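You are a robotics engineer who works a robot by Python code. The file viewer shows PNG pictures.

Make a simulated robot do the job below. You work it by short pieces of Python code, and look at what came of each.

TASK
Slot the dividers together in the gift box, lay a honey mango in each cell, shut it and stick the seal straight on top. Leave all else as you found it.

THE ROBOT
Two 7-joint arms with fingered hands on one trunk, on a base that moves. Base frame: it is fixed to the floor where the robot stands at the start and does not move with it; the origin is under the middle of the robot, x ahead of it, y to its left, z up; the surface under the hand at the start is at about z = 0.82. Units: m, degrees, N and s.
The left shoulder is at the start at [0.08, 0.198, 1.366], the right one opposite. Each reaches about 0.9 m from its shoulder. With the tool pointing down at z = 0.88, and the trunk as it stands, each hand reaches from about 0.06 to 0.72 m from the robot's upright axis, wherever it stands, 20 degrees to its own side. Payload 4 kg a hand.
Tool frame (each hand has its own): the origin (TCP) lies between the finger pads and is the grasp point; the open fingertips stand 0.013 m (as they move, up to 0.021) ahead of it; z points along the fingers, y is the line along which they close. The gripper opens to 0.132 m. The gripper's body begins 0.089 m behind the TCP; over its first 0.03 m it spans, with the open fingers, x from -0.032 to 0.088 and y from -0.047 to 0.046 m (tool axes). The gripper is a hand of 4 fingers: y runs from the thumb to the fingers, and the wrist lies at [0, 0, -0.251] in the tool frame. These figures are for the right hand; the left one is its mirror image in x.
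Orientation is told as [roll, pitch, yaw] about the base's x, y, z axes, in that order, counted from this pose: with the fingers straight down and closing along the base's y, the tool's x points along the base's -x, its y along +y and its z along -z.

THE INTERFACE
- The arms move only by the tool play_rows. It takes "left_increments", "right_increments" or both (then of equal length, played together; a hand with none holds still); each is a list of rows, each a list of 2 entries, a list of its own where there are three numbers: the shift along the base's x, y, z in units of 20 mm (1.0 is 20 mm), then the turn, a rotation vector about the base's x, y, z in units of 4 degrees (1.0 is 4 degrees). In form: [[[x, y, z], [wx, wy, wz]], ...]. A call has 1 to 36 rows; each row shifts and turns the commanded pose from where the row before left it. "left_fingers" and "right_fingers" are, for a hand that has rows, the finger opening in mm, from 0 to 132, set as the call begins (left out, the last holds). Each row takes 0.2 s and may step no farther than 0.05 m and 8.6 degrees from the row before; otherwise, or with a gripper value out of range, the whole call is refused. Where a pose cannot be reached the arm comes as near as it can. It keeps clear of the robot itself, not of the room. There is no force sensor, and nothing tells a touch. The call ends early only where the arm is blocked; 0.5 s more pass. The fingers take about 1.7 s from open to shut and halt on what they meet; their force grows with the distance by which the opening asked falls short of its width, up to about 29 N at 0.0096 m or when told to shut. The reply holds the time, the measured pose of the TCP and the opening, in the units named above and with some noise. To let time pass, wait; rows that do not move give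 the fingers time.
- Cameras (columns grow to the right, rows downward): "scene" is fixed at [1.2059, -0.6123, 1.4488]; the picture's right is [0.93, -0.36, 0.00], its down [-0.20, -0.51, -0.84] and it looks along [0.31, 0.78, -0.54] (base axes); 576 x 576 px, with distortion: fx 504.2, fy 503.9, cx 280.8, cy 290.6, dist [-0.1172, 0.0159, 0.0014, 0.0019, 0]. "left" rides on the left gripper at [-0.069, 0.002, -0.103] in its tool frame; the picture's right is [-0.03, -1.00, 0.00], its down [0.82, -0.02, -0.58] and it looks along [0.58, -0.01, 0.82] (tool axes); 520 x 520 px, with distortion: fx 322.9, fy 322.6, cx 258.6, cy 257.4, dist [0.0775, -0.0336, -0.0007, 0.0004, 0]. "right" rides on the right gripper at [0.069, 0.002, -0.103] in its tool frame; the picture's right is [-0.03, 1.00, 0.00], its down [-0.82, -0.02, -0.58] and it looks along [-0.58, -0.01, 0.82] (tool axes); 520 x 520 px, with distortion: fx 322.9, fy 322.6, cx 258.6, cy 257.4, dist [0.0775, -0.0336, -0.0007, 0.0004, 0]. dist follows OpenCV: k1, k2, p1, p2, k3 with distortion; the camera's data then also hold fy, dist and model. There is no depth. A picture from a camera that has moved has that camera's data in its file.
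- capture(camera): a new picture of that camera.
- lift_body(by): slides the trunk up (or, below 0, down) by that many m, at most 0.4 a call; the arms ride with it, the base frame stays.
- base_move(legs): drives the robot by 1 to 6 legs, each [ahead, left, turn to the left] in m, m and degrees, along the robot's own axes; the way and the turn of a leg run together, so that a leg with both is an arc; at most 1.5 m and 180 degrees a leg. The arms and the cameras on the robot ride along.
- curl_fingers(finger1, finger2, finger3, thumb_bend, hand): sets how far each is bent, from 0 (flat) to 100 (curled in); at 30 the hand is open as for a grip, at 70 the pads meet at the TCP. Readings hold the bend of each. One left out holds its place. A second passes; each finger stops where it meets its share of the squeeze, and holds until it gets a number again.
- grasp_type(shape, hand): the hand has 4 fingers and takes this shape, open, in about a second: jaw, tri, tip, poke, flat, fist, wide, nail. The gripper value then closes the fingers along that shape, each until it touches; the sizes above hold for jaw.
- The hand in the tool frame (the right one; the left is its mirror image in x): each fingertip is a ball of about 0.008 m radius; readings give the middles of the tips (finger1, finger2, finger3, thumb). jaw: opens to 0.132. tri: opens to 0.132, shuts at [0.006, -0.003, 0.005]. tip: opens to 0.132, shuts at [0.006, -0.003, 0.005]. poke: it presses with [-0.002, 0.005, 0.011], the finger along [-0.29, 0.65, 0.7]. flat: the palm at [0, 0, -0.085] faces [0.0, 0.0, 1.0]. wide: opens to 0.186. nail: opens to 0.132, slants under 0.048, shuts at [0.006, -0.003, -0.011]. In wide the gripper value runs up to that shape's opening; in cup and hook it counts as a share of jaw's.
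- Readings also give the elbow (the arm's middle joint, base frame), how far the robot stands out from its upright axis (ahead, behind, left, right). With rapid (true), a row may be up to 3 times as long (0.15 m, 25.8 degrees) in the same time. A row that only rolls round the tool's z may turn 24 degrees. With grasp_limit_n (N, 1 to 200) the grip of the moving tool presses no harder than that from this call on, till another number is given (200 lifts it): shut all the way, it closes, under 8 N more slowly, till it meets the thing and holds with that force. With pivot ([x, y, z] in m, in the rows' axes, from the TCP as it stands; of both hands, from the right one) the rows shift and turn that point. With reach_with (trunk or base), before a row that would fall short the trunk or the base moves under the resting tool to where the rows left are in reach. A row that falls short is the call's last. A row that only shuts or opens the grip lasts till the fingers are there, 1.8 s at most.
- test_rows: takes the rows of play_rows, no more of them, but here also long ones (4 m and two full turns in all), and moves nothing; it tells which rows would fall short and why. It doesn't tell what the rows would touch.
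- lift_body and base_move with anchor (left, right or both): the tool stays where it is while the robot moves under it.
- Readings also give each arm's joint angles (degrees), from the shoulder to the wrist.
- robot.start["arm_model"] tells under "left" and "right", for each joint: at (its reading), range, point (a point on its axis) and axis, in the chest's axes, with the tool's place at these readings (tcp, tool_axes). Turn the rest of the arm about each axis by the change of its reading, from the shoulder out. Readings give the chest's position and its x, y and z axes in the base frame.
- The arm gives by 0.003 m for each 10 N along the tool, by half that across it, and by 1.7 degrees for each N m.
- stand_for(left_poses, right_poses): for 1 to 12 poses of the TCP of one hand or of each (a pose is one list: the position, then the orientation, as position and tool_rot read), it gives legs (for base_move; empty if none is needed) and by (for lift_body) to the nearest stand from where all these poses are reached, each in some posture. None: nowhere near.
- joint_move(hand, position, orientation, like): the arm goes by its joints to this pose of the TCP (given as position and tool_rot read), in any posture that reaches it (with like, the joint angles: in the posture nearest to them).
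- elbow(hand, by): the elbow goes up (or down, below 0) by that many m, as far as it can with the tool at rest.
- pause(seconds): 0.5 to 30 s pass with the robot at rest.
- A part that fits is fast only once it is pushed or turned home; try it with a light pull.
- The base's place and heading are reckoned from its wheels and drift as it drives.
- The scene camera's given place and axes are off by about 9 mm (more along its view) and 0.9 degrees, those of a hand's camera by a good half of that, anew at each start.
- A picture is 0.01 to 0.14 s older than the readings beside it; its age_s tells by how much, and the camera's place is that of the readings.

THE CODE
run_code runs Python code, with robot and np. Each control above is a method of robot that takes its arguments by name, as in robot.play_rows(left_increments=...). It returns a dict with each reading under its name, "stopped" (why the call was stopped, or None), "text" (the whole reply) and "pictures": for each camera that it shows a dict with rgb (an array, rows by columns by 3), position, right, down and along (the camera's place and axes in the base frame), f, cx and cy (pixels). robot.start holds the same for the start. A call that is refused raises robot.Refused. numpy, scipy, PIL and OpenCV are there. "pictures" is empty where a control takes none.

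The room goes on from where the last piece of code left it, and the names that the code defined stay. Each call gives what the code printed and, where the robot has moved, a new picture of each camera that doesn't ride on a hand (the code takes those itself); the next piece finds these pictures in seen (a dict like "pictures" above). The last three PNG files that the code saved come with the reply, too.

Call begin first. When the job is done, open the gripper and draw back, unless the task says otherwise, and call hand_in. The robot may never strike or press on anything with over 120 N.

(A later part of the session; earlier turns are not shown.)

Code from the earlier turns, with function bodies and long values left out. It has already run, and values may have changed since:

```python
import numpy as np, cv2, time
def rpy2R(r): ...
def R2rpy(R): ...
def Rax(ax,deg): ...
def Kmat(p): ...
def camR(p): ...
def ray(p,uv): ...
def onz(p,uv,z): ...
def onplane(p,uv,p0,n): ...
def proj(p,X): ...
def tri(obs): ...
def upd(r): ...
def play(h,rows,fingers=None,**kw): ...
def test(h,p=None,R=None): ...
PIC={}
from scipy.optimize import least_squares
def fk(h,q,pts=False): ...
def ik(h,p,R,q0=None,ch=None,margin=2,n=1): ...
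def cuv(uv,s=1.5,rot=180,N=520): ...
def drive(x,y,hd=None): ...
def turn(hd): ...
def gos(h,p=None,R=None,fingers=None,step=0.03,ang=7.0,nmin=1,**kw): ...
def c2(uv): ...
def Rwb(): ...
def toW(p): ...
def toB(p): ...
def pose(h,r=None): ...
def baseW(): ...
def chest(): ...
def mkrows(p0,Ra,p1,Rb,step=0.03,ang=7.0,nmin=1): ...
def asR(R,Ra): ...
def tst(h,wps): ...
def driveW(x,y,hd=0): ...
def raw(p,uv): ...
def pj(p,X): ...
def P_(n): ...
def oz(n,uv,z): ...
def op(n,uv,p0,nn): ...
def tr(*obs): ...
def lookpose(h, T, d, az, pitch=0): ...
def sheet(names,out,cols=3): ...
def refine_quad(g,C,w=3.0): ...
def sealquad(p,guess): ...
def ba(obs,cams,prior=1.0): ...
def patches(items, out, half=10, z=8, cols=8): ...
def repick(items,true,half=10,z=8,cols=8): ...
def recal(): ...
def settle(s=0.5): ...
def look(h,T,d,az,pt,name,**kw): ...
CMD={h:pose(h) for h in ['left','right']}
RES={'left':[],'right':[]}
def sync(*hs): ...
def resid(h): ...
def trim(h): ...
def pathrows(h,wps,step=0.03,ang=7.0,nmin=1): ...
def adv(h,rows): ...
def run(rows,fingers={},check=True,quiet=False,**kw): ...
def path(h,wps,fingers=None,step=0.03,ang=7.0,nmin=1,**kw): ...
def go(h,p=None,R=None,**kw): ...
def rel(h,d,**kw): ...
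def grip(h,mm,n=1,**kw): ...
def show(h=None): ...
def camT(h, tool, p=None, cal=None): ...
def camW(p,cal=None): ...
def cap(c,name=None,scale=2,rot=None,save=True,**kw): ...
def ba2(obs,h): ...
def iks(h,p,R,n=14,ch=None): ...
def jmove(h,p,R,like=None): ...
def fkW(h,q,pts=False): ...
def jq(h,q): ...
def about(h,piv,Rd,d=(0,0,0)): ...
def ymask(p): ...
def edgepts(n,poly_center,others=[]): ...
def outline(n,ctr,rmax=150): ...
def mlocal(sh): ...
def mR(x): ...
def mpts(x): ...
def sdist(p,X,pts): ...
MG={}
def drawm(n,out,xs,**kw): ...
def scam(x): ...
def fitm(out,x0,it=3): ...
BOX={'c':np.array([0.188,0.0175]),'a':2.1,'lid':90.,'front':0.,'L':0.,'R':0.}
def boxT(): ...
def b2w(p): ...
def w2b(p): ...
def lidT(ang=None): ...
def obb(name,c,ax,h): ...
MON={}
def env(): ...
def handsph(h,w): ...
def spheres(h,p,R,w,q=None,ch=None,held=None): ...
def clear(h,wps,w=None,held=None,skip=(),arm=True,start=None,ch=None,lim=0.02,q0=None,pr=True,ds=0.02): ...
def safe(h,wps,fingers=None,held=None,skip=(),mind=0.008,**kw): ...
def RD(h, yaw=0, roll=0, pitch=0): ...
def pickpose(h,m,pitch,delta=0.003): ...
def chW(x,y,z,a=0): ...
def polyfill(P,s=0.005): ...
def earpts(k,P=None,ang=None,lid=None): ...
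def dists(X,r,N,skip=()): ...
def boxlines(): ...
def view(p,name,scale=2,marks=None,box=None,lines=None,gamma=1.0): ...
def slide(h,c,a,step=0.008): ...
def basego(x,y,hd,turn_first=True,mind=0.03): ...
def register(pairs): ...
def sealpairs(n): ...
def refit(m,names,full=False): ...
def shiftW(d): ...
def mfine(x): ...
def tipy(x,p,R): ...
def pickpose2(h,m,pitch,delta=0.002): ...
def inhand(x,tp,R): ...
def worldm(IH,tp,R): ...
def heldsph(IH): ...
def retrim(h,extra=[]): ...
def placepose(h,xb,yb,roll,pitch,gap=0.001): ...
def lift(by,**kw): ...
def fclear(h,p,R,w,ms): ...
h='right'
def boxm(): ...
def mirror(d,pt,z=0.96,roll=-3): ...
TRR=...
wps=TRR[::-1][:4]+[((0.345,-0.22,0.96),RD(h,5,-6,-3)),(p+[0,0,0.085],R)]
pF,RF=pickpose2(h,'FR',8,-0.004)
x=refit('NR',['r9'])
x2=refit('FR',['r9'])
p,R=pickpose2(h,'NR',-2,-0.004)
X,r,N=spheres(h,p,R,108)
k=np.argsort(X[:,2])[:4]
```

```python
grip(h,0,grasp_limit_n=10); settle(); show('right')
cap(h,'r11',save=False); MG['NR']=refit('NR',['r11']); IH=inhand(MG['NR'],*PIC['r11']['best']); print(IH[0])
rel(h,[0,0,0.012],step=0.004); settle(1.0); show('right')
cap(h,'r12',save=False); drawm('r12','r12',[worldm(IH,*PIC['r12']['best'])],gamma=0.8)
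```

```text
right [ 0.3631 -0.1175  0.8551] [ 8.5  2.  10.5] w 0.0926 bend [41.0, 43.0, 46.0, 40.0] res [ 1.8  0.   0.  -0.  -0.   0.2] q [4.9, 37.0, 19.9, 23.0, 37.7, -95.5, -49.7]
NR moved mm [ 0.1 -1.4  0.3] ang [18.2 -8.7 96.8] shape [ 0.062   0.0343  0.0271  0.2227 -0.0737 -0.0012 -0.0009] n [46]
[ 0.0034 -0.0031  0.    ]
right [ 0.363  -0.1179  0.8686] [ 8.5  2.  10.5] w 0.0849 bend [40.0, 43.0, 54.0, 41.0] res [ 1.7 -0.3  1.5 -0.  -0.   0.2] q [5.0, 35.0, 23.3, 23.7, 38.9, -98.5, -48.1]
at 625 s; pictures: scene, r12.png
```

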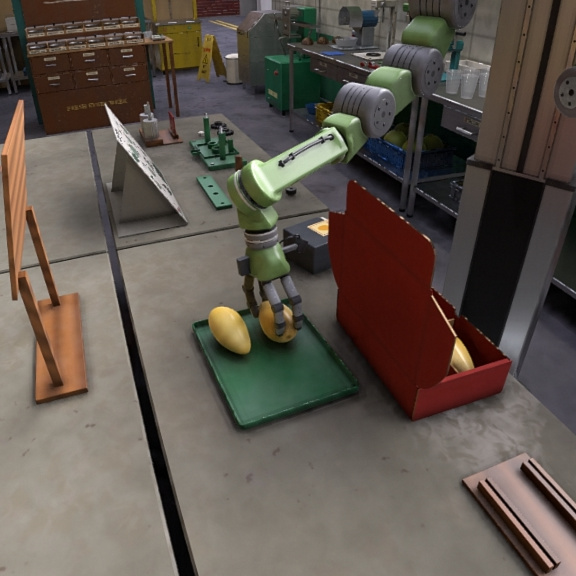

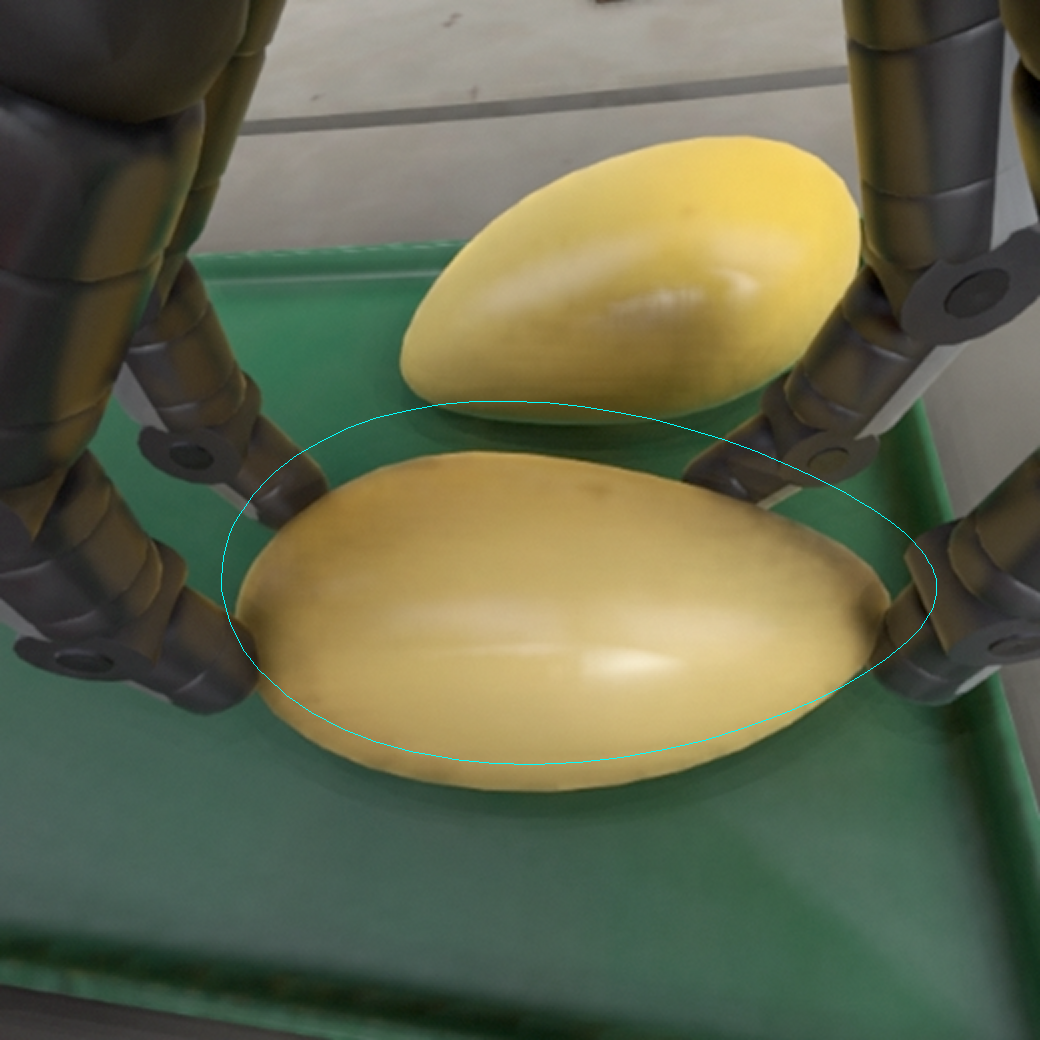

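```python
rel(h,[0,0,-0.008],step=0.004); grip(h,114); settle(1.0)
cap(h,'r13',save=False)
rel(h,[0,0,0.06],step=0.012); settle(); cap(h,'r14',save=False)
go(h,CMD[h][0]+[0.03,0,0.0],RD(h,10,-8,-14)); settle(); cap(h,'r15',save=False)
MG['NR']=x.copy(); MG['NR'][0]-=0.004
for i in range(2): MG['NR']=refit('NR',['r13','r14','r15'],full=(i==0))
print(MG['NR'], mfine(MG['NR'])[:,2].min())
drawm('r13','r13',[MG['NR']],gamma=0.8); drawm('r15','r15',[MG['NR']],gamma=0.8); view(PIC['r11'],'r11',gamma=0.8);
```

```text
Traceback (most recent call last):
  File "code126", line 4, in <module>
    go(h,CMD[h][0]+[0.03,0,0.0],RD(h,10,-8,-14)); settle(); cap(h,'r15',save=False)
    ~~^^^^^^^^^^^^^^^^^^^^^^^^^^^^^^^^^^^^^^^^^^
RuntimeError: right hand would fall short: row 2 (row 2: the arm is stretched; short by 0.012 m and 5.0 degrees; the last pose is in reach with the trunk moved by -0.1 m; with reach_with the robot looks for a place from which the rows are in reach)
right fingertips at the last pose, as now bent (base frame): [[1.616, 0.07, 0.927], [1.581, 0.065, 0.917], [1.569, 0.194, 0.9], [1.605, 0.198, 0.909]]
at 631 s; pictures: scene
```

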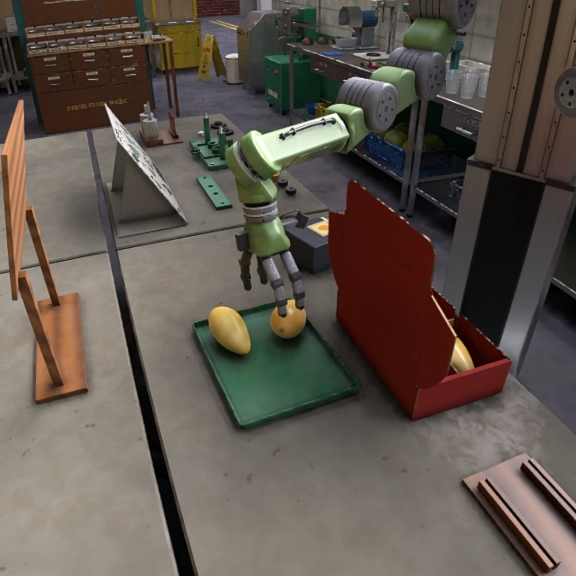

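```python
settle(2.0); cap(h,'r15',gamma=0.8); view(PIC['r13'],'r13',gamma=0.8); view(PIC['r11'],'r11',gamma=0.8);
```

```text
at 633 s; pictures: scene, r15.png, r13.png, r11.png
```

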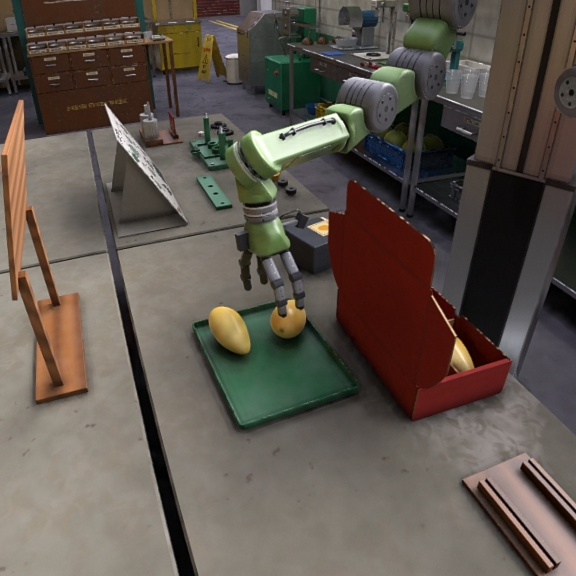

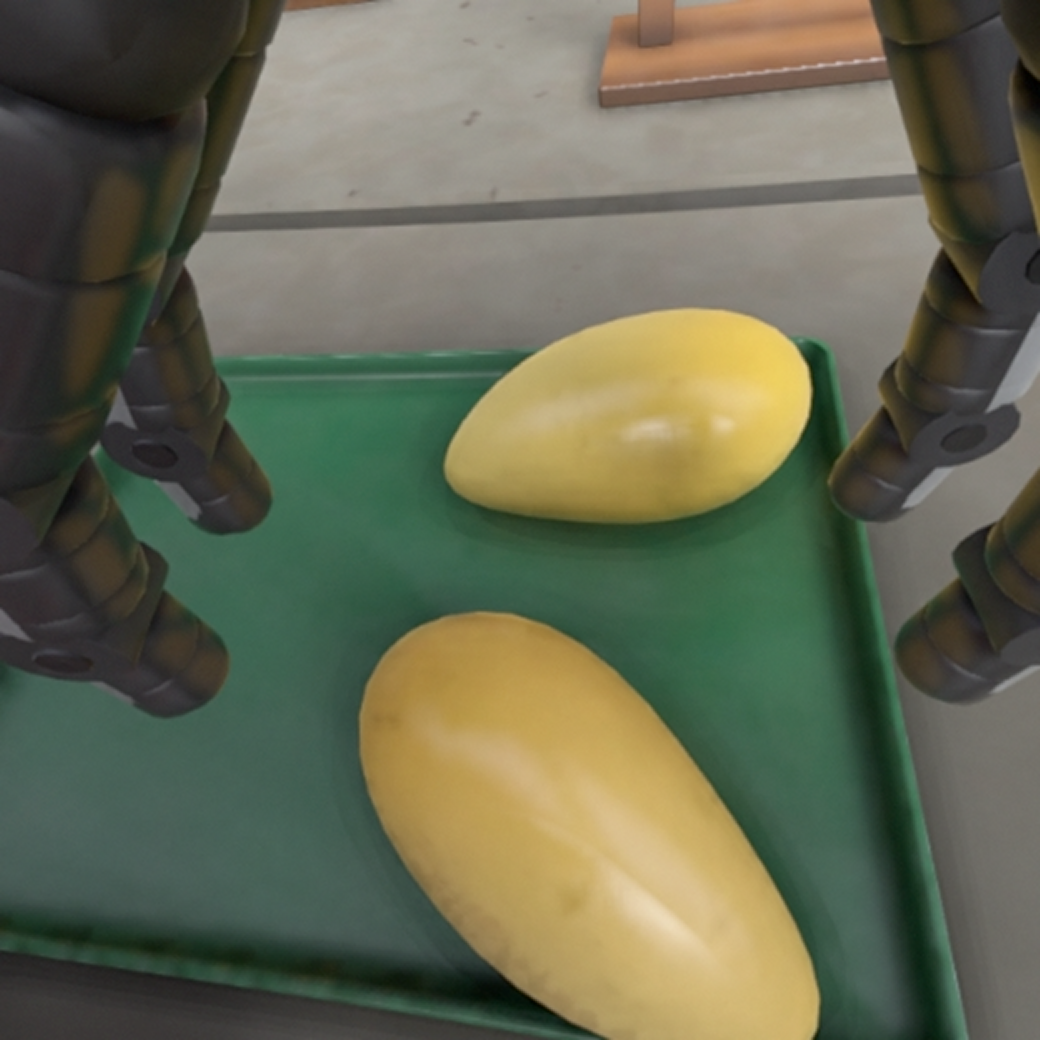

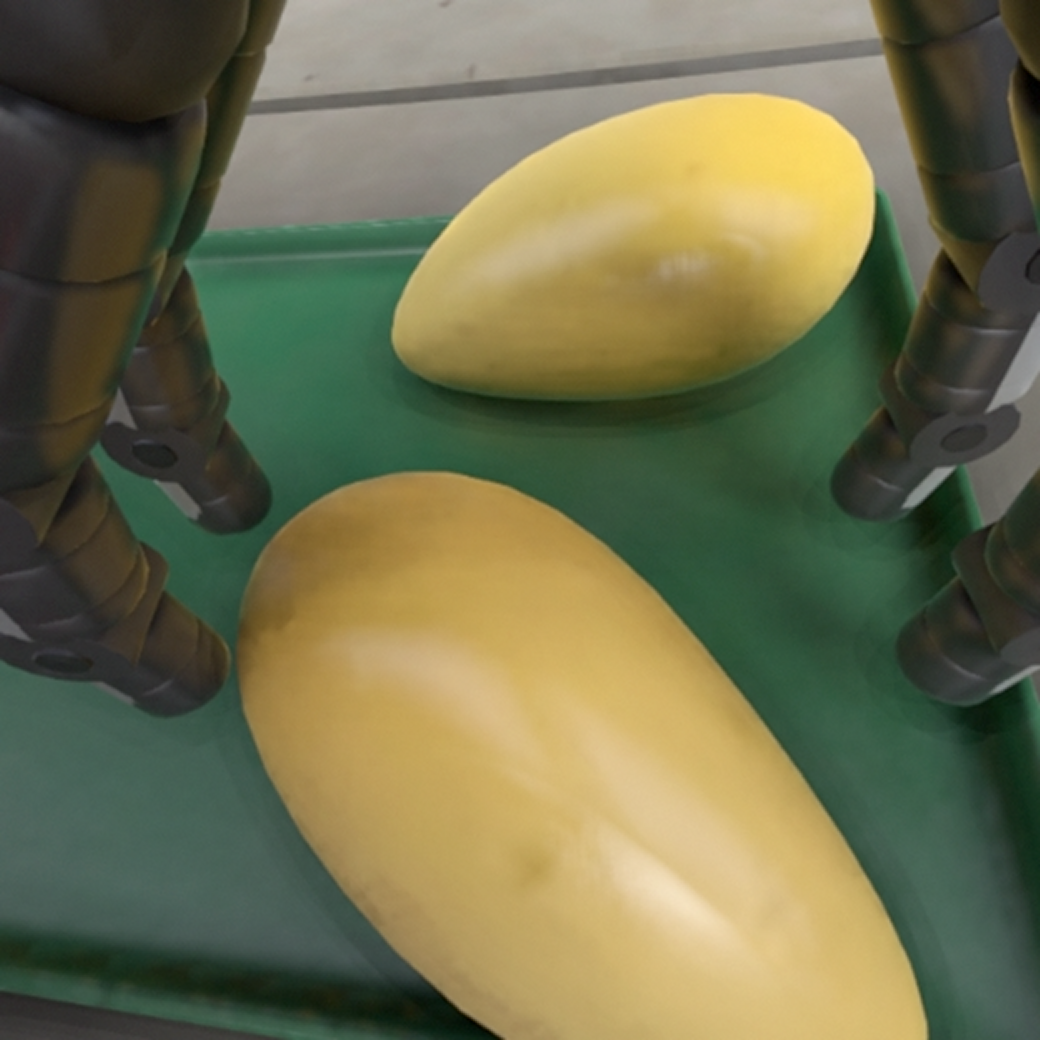

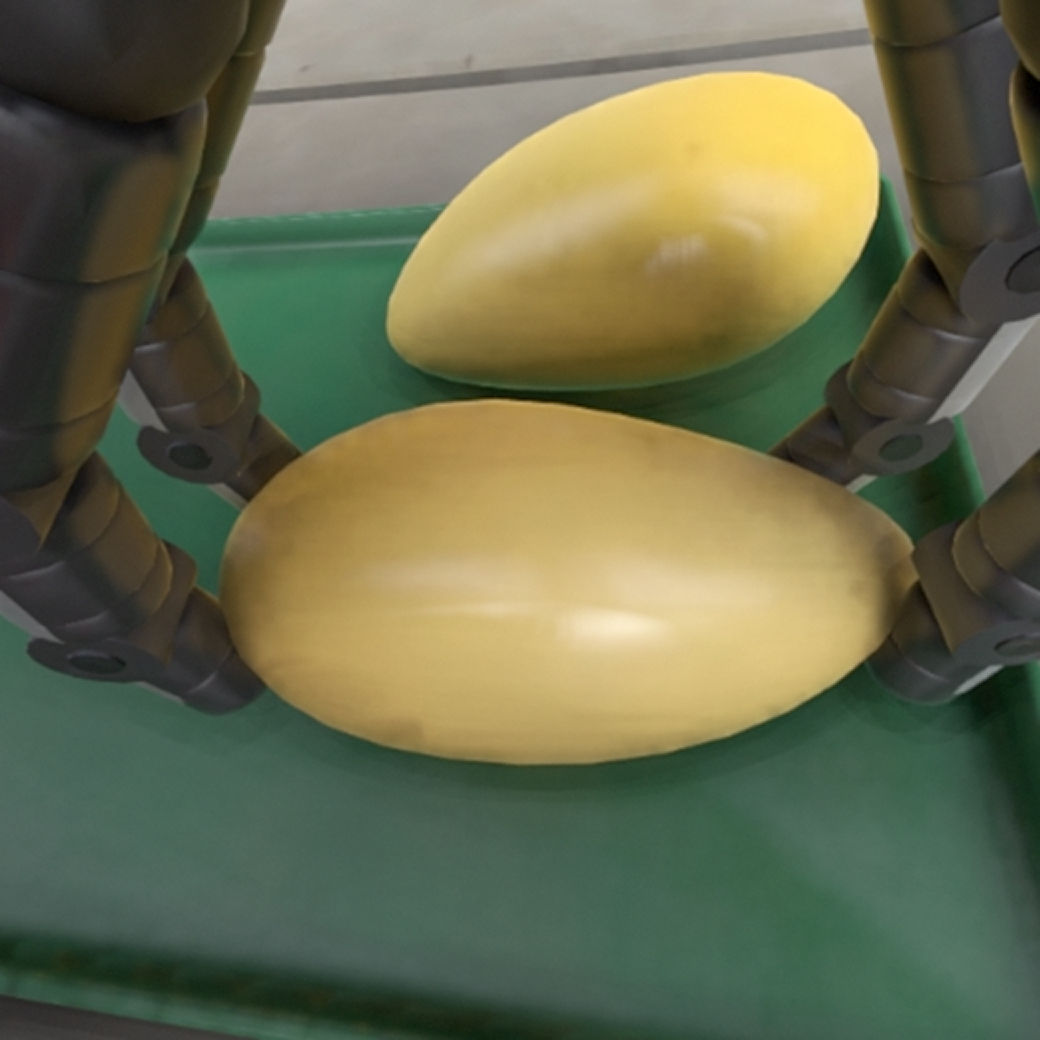

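```python
go(h,CMD[h][0]+[-0.012,-0.01,0.03],RD(h,10,-8,-6)); settle(); cap(h,'r16',save=False)
a=oz('r15',(420,640),0.86); b=oz('r15',(800,1030),0.845); print(a,b)
x0=x.copy(); x0[:2]=(0.333,-0.118); x0[5]=52; 
best=None
for roll in (-40,20,70):
    x0[3]=roll; MG['NR']=x0.copy()
    for i in range(3): MG['NR']=refit('NR',['r15','r16'],full=True)
    X=mpts(MG['NR']); e=np.concatenate([sdist(PIC[n],X,outline(n,pj(PIC[n],MG['NR'][:3])[0],rmax=420)) for n in ['r15','r16']]); s=np.mean(np.minimum(np.abs(e),6)); print(roll,s,MG['NR'][:6],mfine(MG['NR'])[:,2].min())
    if best is None or s<best[0]: best=(s,MG['NR'].copy())
MG['NR']=best[1]; drawm('r16','r16',[MG['NR'],MG['FR']],gamma=0.8)
```

```text
[ 0.3661 -0.074   0.86  ] [ 0.2985 -0.1677  0.845 ]
NR moved mm [-5.5  0.3  0.6] ang [-31.4  -6.3  55.5] shape [ 0.0605  0.0334  0.0276  0.2104 -0.0333 -0.0008 -0.0009] n [54, 56]
NR moved mm [0.3 0.3 0.7] ang [-30.4  -2.8  55.3] shape [ 0.0608  0.0332  0.0276  0.2177 -0.0281 -0.0002 -0.0007] n [53, 55]
NR moved mm [ 0.1 -0.   0.1] ang [-30.1  -2.   55.2] shape [ 0.0609  0.0331  0.0276  0.2236 -0.0248  0.     -0.0006] n [53, 54]
-40 1.675268696317773 [  0.3279  -0.1175   0.8558 -30.1339  -2.0435  55.2378] 0.8264081104325919
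NR moved mm [-3.5  0.8  1.8] ang [17.5 -1.  54.2] shape [ 0.0608  0.0327  0.0274  0.21   -0.0315 -0.002  -0.0011] n [54, 53]
NR moved mm [-0.4 -0.6 -0.3] ang [16.8 -2.  54.2] shape [ 0.061   0.0326  0.0275  0.2197 -0.0237 -0.0014 -0.0011] n [54, 51]
NR moved mm [-0.3 -0.3  0.3] ang [16.7 -2.  54.1] shape [ 0.0612  0.0324  0.0275  0.2287 -0.0181 -0.0014 -0.001 ] n [53, 53]
20 1.6586860776906174 [ 0.3288 -0.1181  0.8562 16.6866 -1.9507 54.1317] 0.8279820526215595
NR moved mm [-3.1  1.1  3.8] ang [29.2  2.1 53.4] shape [ 0.0606  0.0333  0.0276  0.2088 -0.0312 -0.0024 -0.0012] n [54, 52]
NR moved mm [-0.6 -0.9 -1.5] ang [28.1 -1.8 53.9] shape [ 0.0607  0.0333  0.0276  0.2165 -0.0237 -0.0022 -0.0012] n [54, 52]
NR moved mm [-0.2 -0.3 -0.5] ang [27.8 -3.  54. ] shape [ 0.0608  0.0333  0.0276  0.2228 -0.0164 -0.002  -0.0011] n [54, 51]
70 1.765681920023366 [ 0.3291 -0.1182  0.8562 27.7922 -2.9537 53.9859] 0.827114862412002
at 634 s; pictures: scene, r16.png
```

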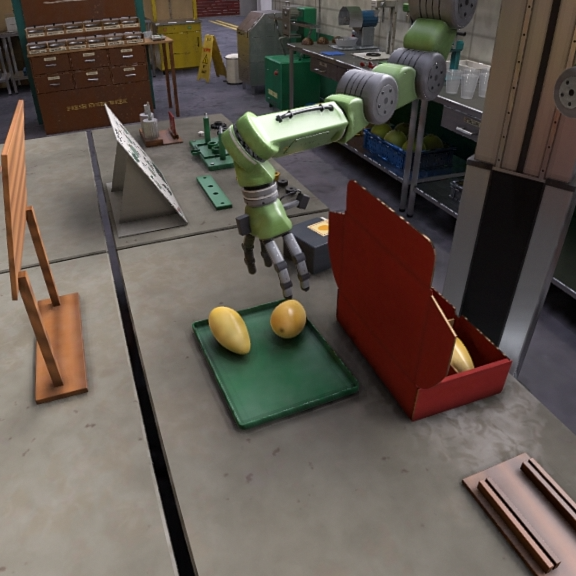

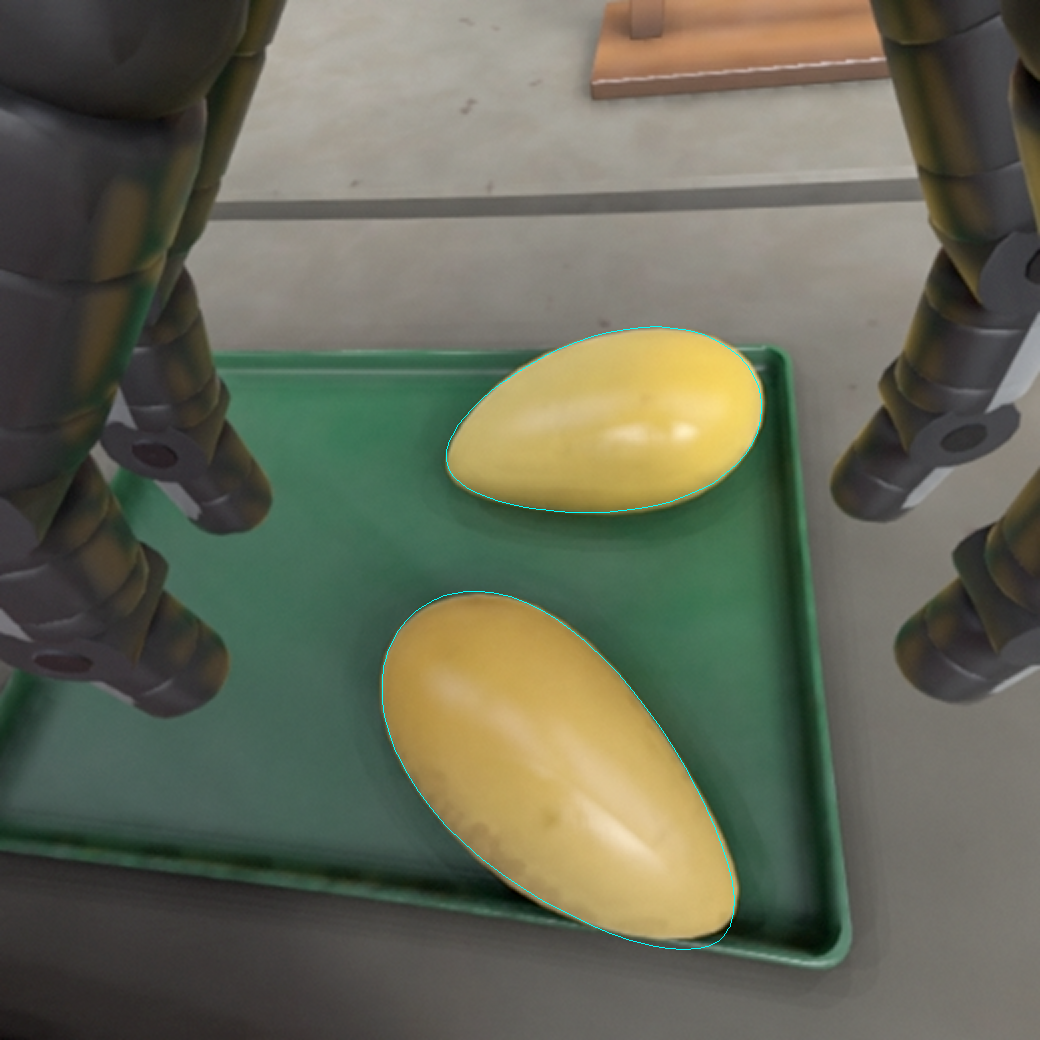

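```python
MON['NR']=mpts(MG['NR']); e=mR(MG['NR'])[:,0]; c=MG['NR'][:3]+0.01*e
R=RD(h,54,0,0); p=np.r_[c[:2],0.857]
print(tst(h,[(p+[0,0,0.075],R),(p,R)])); clear(h,[(p+[0,0,0.075],R),(p,R)],100,lim=0.04)
safe(h,[(p+[0,0,0.075],R)]); settle(); cap(h,'r17',save=False)
def fitall(m,names,x0,rolls,zb=0.8238):
    out={n:outline(n,pj(PIC[n],x0[:3])[0],rmax=420) for n in names}; res=[]
    for roll in rolls:
        xx=x0.copy(); xx[3]=roll; xs=xx.copy()
        for th in [25,12,6,4]:
            X=mpts(xx); keep={n:np.abs(sdist(PIC[n],X,out[n]))<th for n in out}
            def f(v):
                X=mpts(v); r=np.concatenate([sdist(PIC[n],X,out[n][keep[n]]) for n in out])/2
                sg=np.r_[.01,.01,.01,60,20,15,.001,.001,.001,.02,.05,.004,.004]
                return np.r_[np.sign(r)*np.sqrt(2*(np.sqrt(1+r*r)-1)),(v-xs)/sg,(X[:,2].min()-zb)/0.0007]
            xx=least_squares(f,xx,x_scale=np.r_[[.001]*3,[1]*3,[.001]*3,.02,.02,.001,.001],max_nfev=25).x
        X=mpts(xx); s=np.mean(np.minimum(np.abs(np.concatenate([sdist(PIC[n],X,out[n]) for n in out])),6)); res.append((s,xx)); print(roll,round(s,2),np.round(xx,4))
    return min(res,key=lambda t:t[0])[1]
x0=MG['NR'].copy(); x0[6:]=x[6:]
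MG['NR']=fitall('NR',['r15','r16','r17'],x0,(-90,-30,30,90,150)); drawm('r17','r17',[MG['NR'],MG['FR']],gamma=0.8); drawm('r16','r16',[MG['NR']],gamma=0.8)
```

```text
every row is in reach
right near {'table': (24, 'finger', 1), 'wallB': (33, 'finger', 1), 'wallR': (37, 'finger', 1), 'lid': (17, 'forearm', 1), 'front': (3, 'forearm', 1), 'tray': (11, 'finger', 1), 'NR': (19, 'finger', 1), 'FR': (16, 'finger', 1), 'earR': (16, 'forearm', 1)} 
right near {'front': (14, 'forearm', 0)} 
-90 2.03 [  0.3267  -0.119    0.8575 -77.1698  -7.3108  55.5913   0.059    0.034    0.031    0.2347  -0.014   -0.0009  -0.0013]
-30 2.07 [  0.3271  -0.1183   0.8531 -28.3976  -8.2864  55.9685   0.0594   0.0331   0.0282   0.2285  -0.0207  -0.0033   0.0035]
30 2.05 [ 0.3289 -0.1182  0.8537 30.1838 -2.7477 54.1813  0.0599  0.0339  0.0279  0.2287  0.0015  0.0002  0.0035]
90 2.06 [  0.3266  -0.1186   0.857  120.9794  -7.2265  55.9102   0.0592   0.0342   0.0301   0.235   -0.0198   0.0012   0.0009]
150 2.07 [  0.3271  -0.1183   0.8531 151.5926  -8.3557  55.9674   0.0594   0.0331   0.0283   0.2287  -0.0211   0.0033  -0.0036]
at 636 s; pictures: scene, r17.png, r16.png
```

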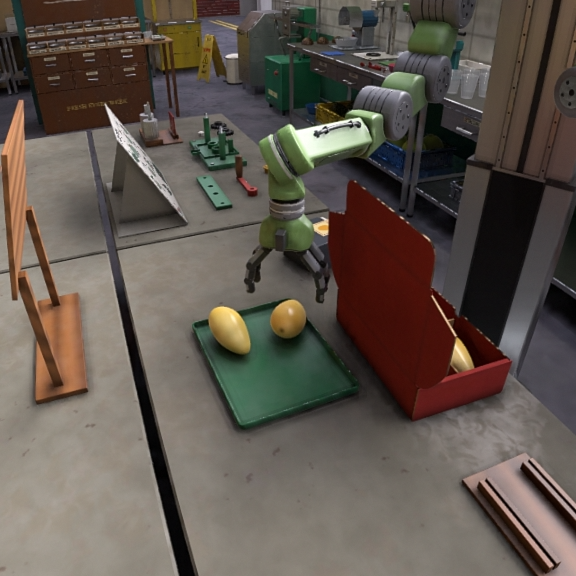

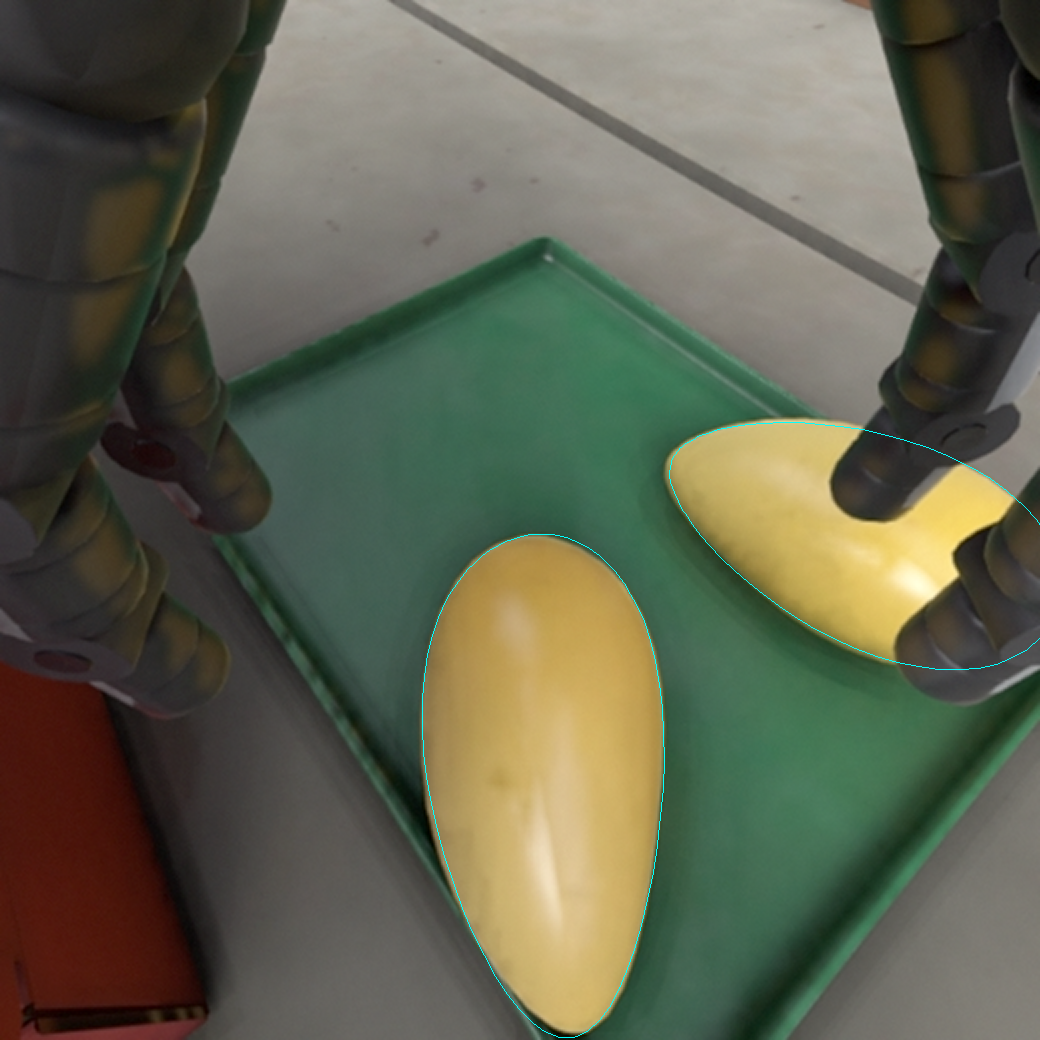

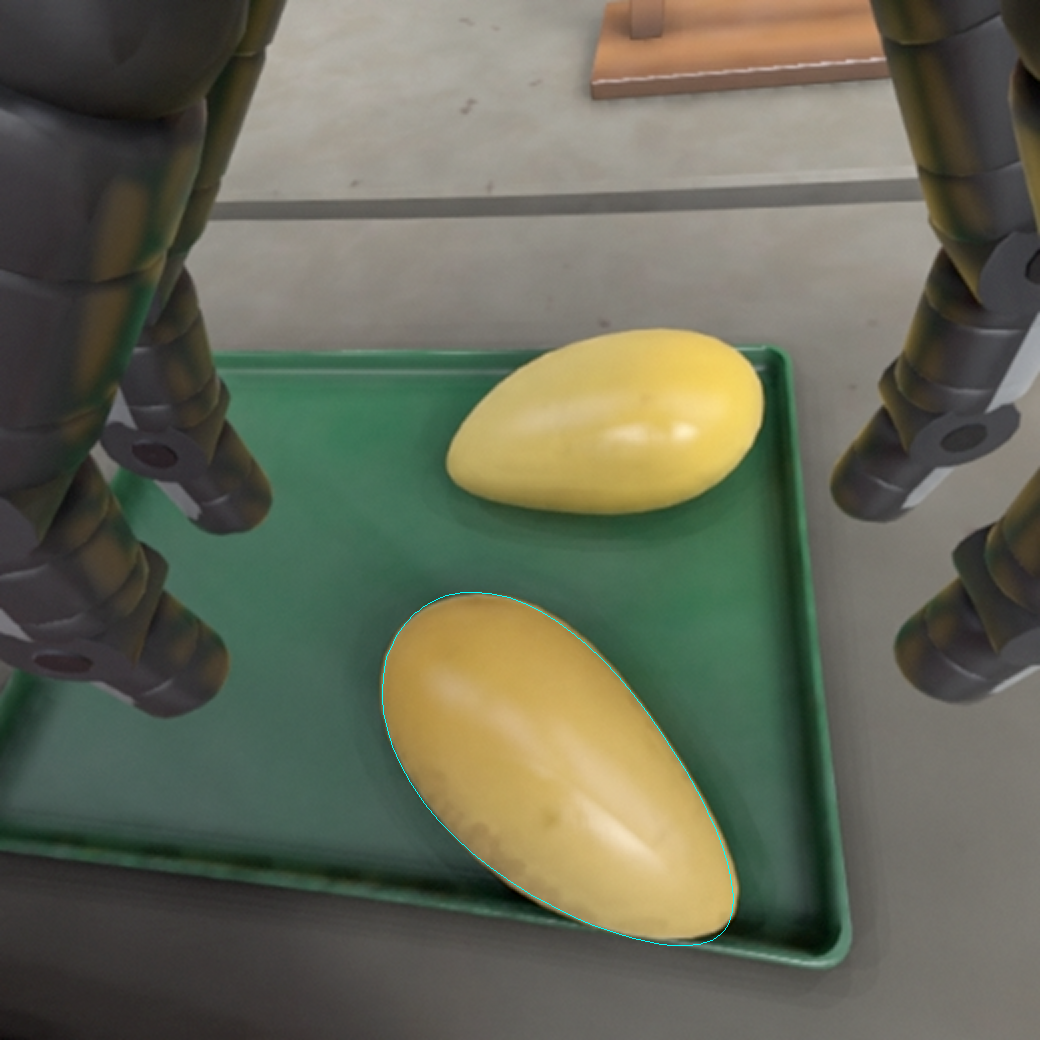

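```python
xx=MG['NR'].copy(); xx[:6]=[0.3272,-0.1185,0.855,20,-7,55.5]; xx[7:9]=[0.033,0.030]; xx[11:]=0; MG['NR']=xx; MON['NR']=mpts(xx)
e=mR(xx)[:,0]; c=xx[:3]+0.009*e
R=RD(h,55.5,-6,7); p=c-R[:,2]*0.001
W2=[(p-R[:,2]*0.07,R),(p,R)]
print(tst(h,W2)); grip(h,96); safe(h,W2,mind=0.005,step=0.012); settle()
cap(h,'r18',save=False); drawm('r18','r18',[MG['NR']],gamma=0.8)
grip(h,50,grasp_limit_n=8); settle(); show('right'); cap(h,'r19',save=False); drawm('r19','r19',[MG['NR']],gamma=0.8)
```

```text
every row is in reach
right near {'table': (17, 'finger', 1), 'tray': (3, 'finger', 1), 'NR': (14, 'finger', 1), 'FR': (19, 'finger', 1)} 
Traceback (most recent call last):
  File "code130", line 5, in <module>
    print(tst(h,W2)); grip(h,96); safe(h,W2,mind=0.005,step=0.012); settle()
                                  ~~~~^^^^^^^^^^^^^^^^^^^^^^^^^^^^
RuntimeError: too near, not moved
at 638 s; pictures: scene
```

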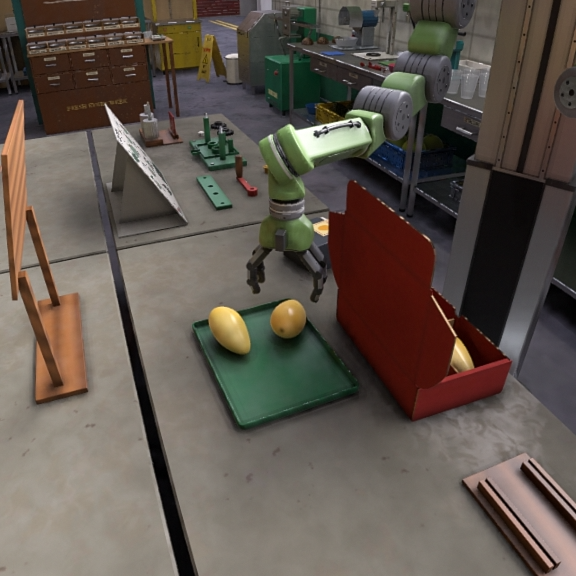

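```python
safe(h,W2,mind=0.005,step=0.012,skip=('tray',)); settle()
cap(h,'r18',save=False); drawm('r18','r18',[MG['NR']],gamma=0.8)
grip(h,50,grasp_limit_n=8); settle(); show('right'); cap(h,'r19',save=False); drawm('r19','r19',[MG['NR']],gamma=0.8)
```

```text
right near {'table': (17, 'finger', 1), 'NR': (14, 'finger', 1), 'FR': (19, 'finger', 1)} 
right [ 0.3322 -0.1112  0.8574] [ 6.  -6.9 55. ] w 0.0524 bend [55.0, 54.0, 54.0, 53.0] res [-0.1  0.1  0.3 -0.1 -0.   0.2] q [3.0, 21.8, 29.8, 35.5, 40.1, -101.2, -89.3]
at 643 s; pictures: scene, r18.png, r19.png
```

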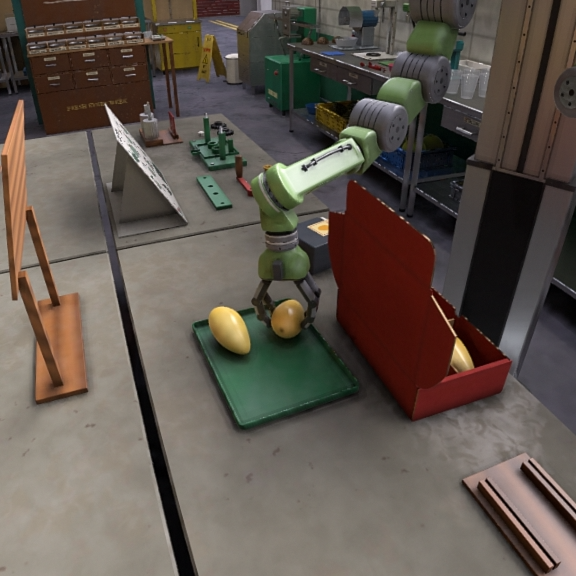

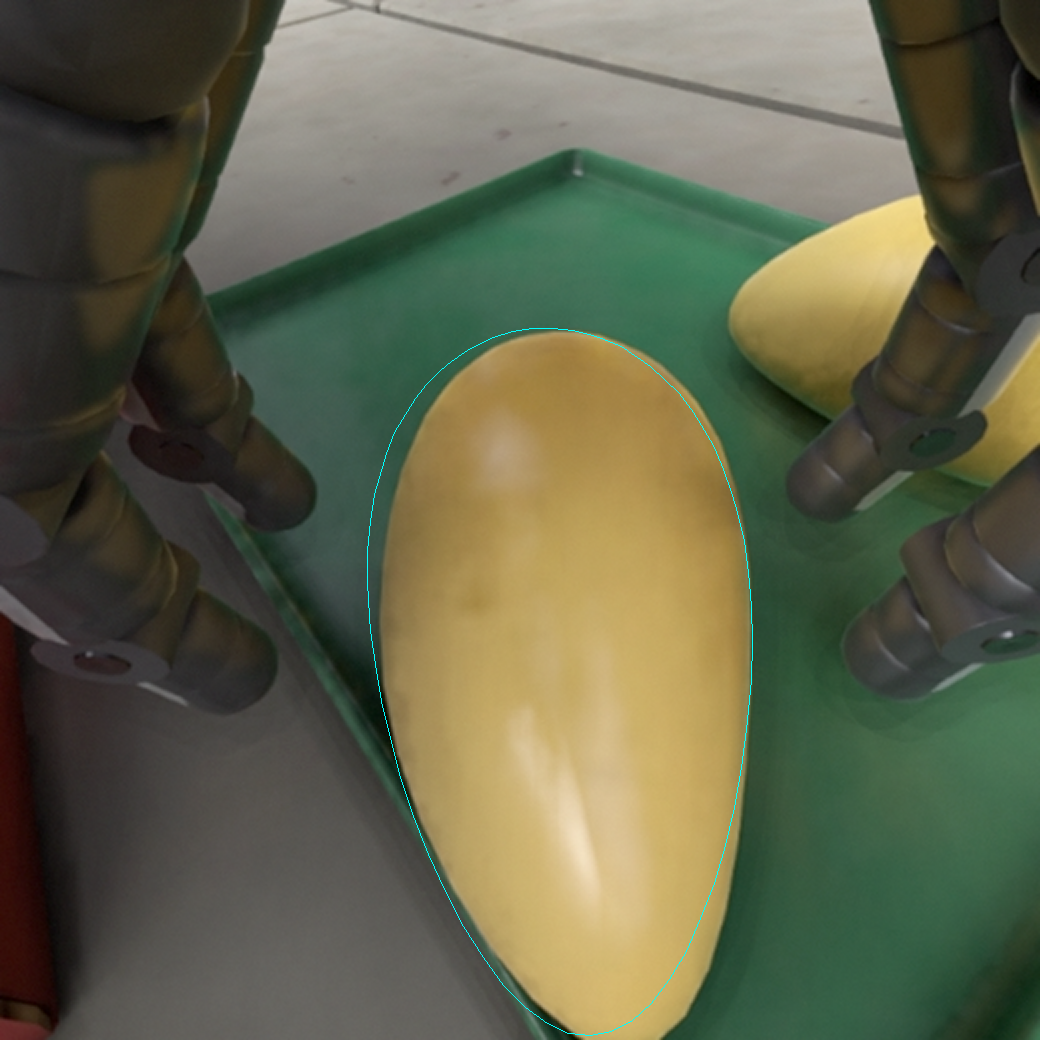

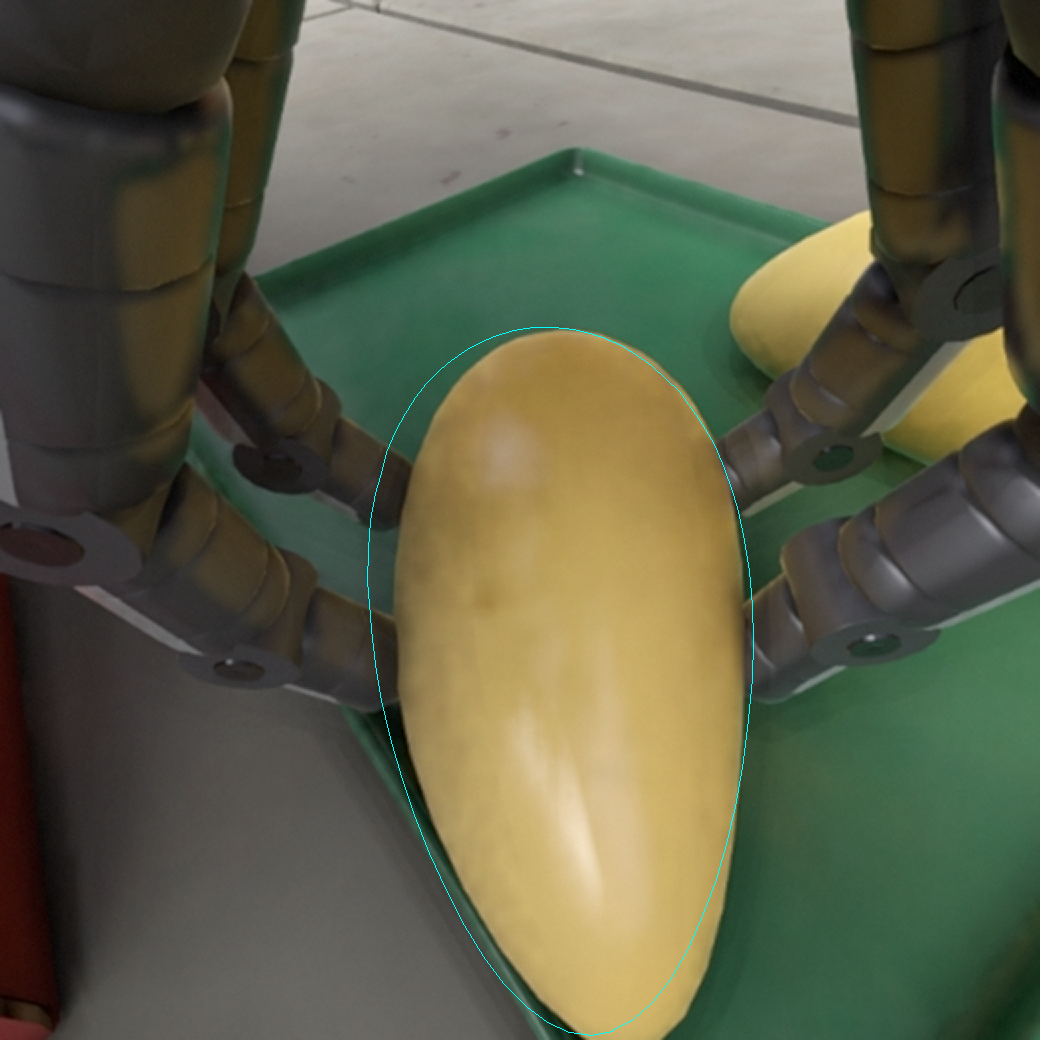

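```python
p0,R0_=CMD[h]
rel(h,[0,0,0.007],step=0.003); settle(); show('right')
c0=MG['NR'][:3]+[0,0,0.007]; d=np.array([0.350,-0.112,c0[2]])-c0
p1,R1=about(h,c0,Rax([0,0,1],38),d); print(tst(h,[(p1,R1)]))
cap(h,'r20',save=False); a=PIC['r19']['rgb'][200:480,200:360].astype(float); b=PIC['r20']['rgb'][200:480,200:360].astype(float); print('diff',np.abs(a-b).mean())
safe(h,[(p1,R1),(p1-[0,0,0.007],R1)][:1],skip=('tray','NR'),step=0.005,ang=4)
rel(h,[0,0,-0.007],step=0.002); settle(); show('right'); cap(h,'r21',gamma=0.8);
```

```text
right [ 0.3339 -0.1117  0.8631] [ 6.  -6.9 55. ] w 0.0521 bend [56.0, 55.0, 54.0, 54.0] res [ 1.7 -0.4 -1.  -0.1 -0.   0.2] q [3.0, 21.4, 30.9, 35.8, 40.7, -102.5, -88.6]
every row is in reach
diff 5.883013392857142
right near {'FR': (13, 'finger', 0)} 
right [ 0.3507 -0.1041  0.8566] [ 6.2 -6.7 92.9] w 0.0521 bend [56.0, 55.0, 54.0, 54.0] res [ 1.1 -0.9 -0.5 -0.3  0.1  0.1] q [2.9, 44.0, 10.6, 24.3, 38.8, -98.5, -129.1]
at 649 s; pictures: scene, r21.png
```

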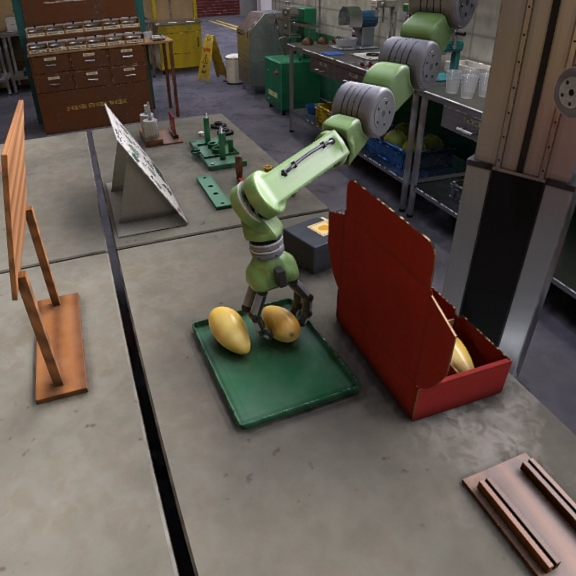

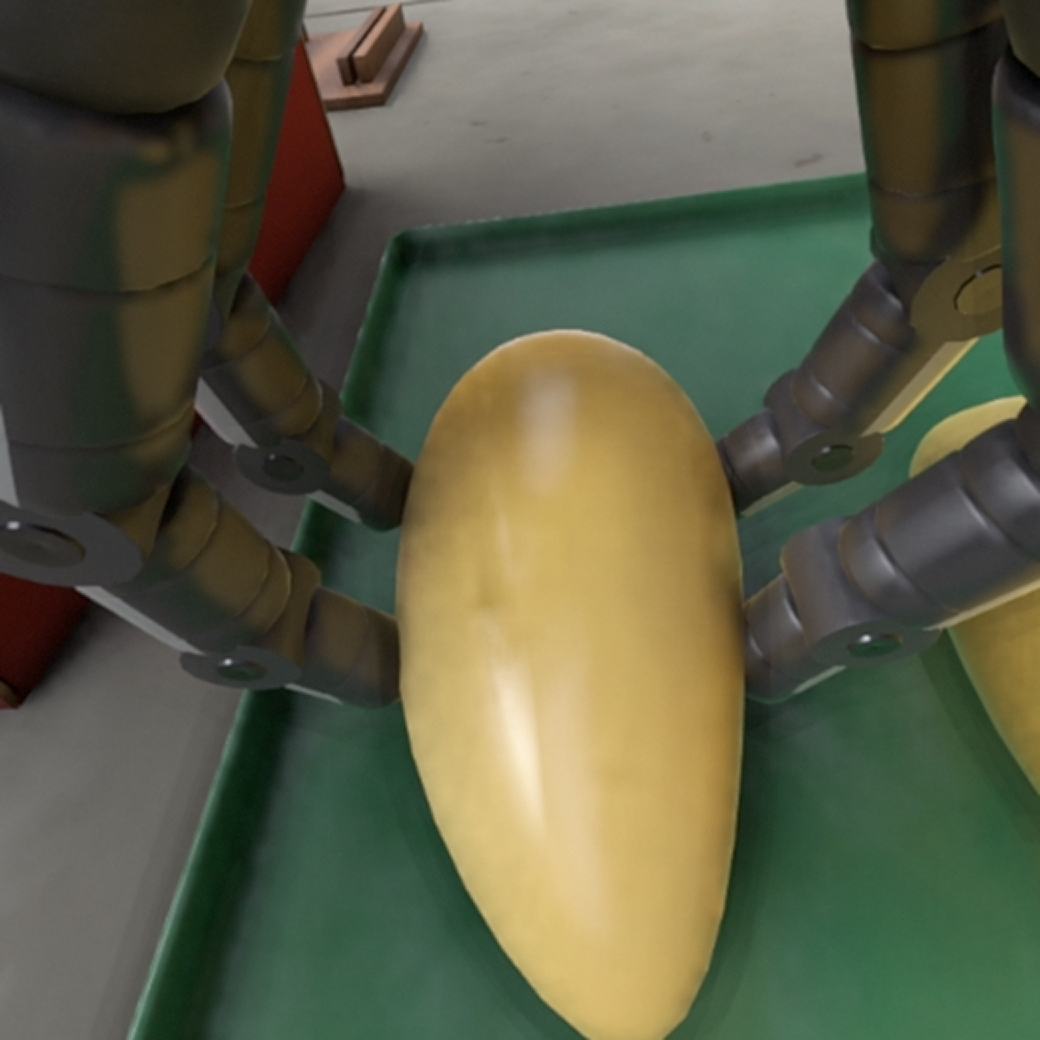

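```python
grip(h,62); settle(1.0); grip(h,74); settle(1.5); cap(h,'r22',gamma=0.8)
go(h,CMD[h][0]-CMD[h][1][:,2]*0.075,step=0.01); settle(1.0); grip(h,120); cap(h,'r23',gamma=0.8);
```

```text
at 658 s; pictures: scene, r22.png, r23.png
```

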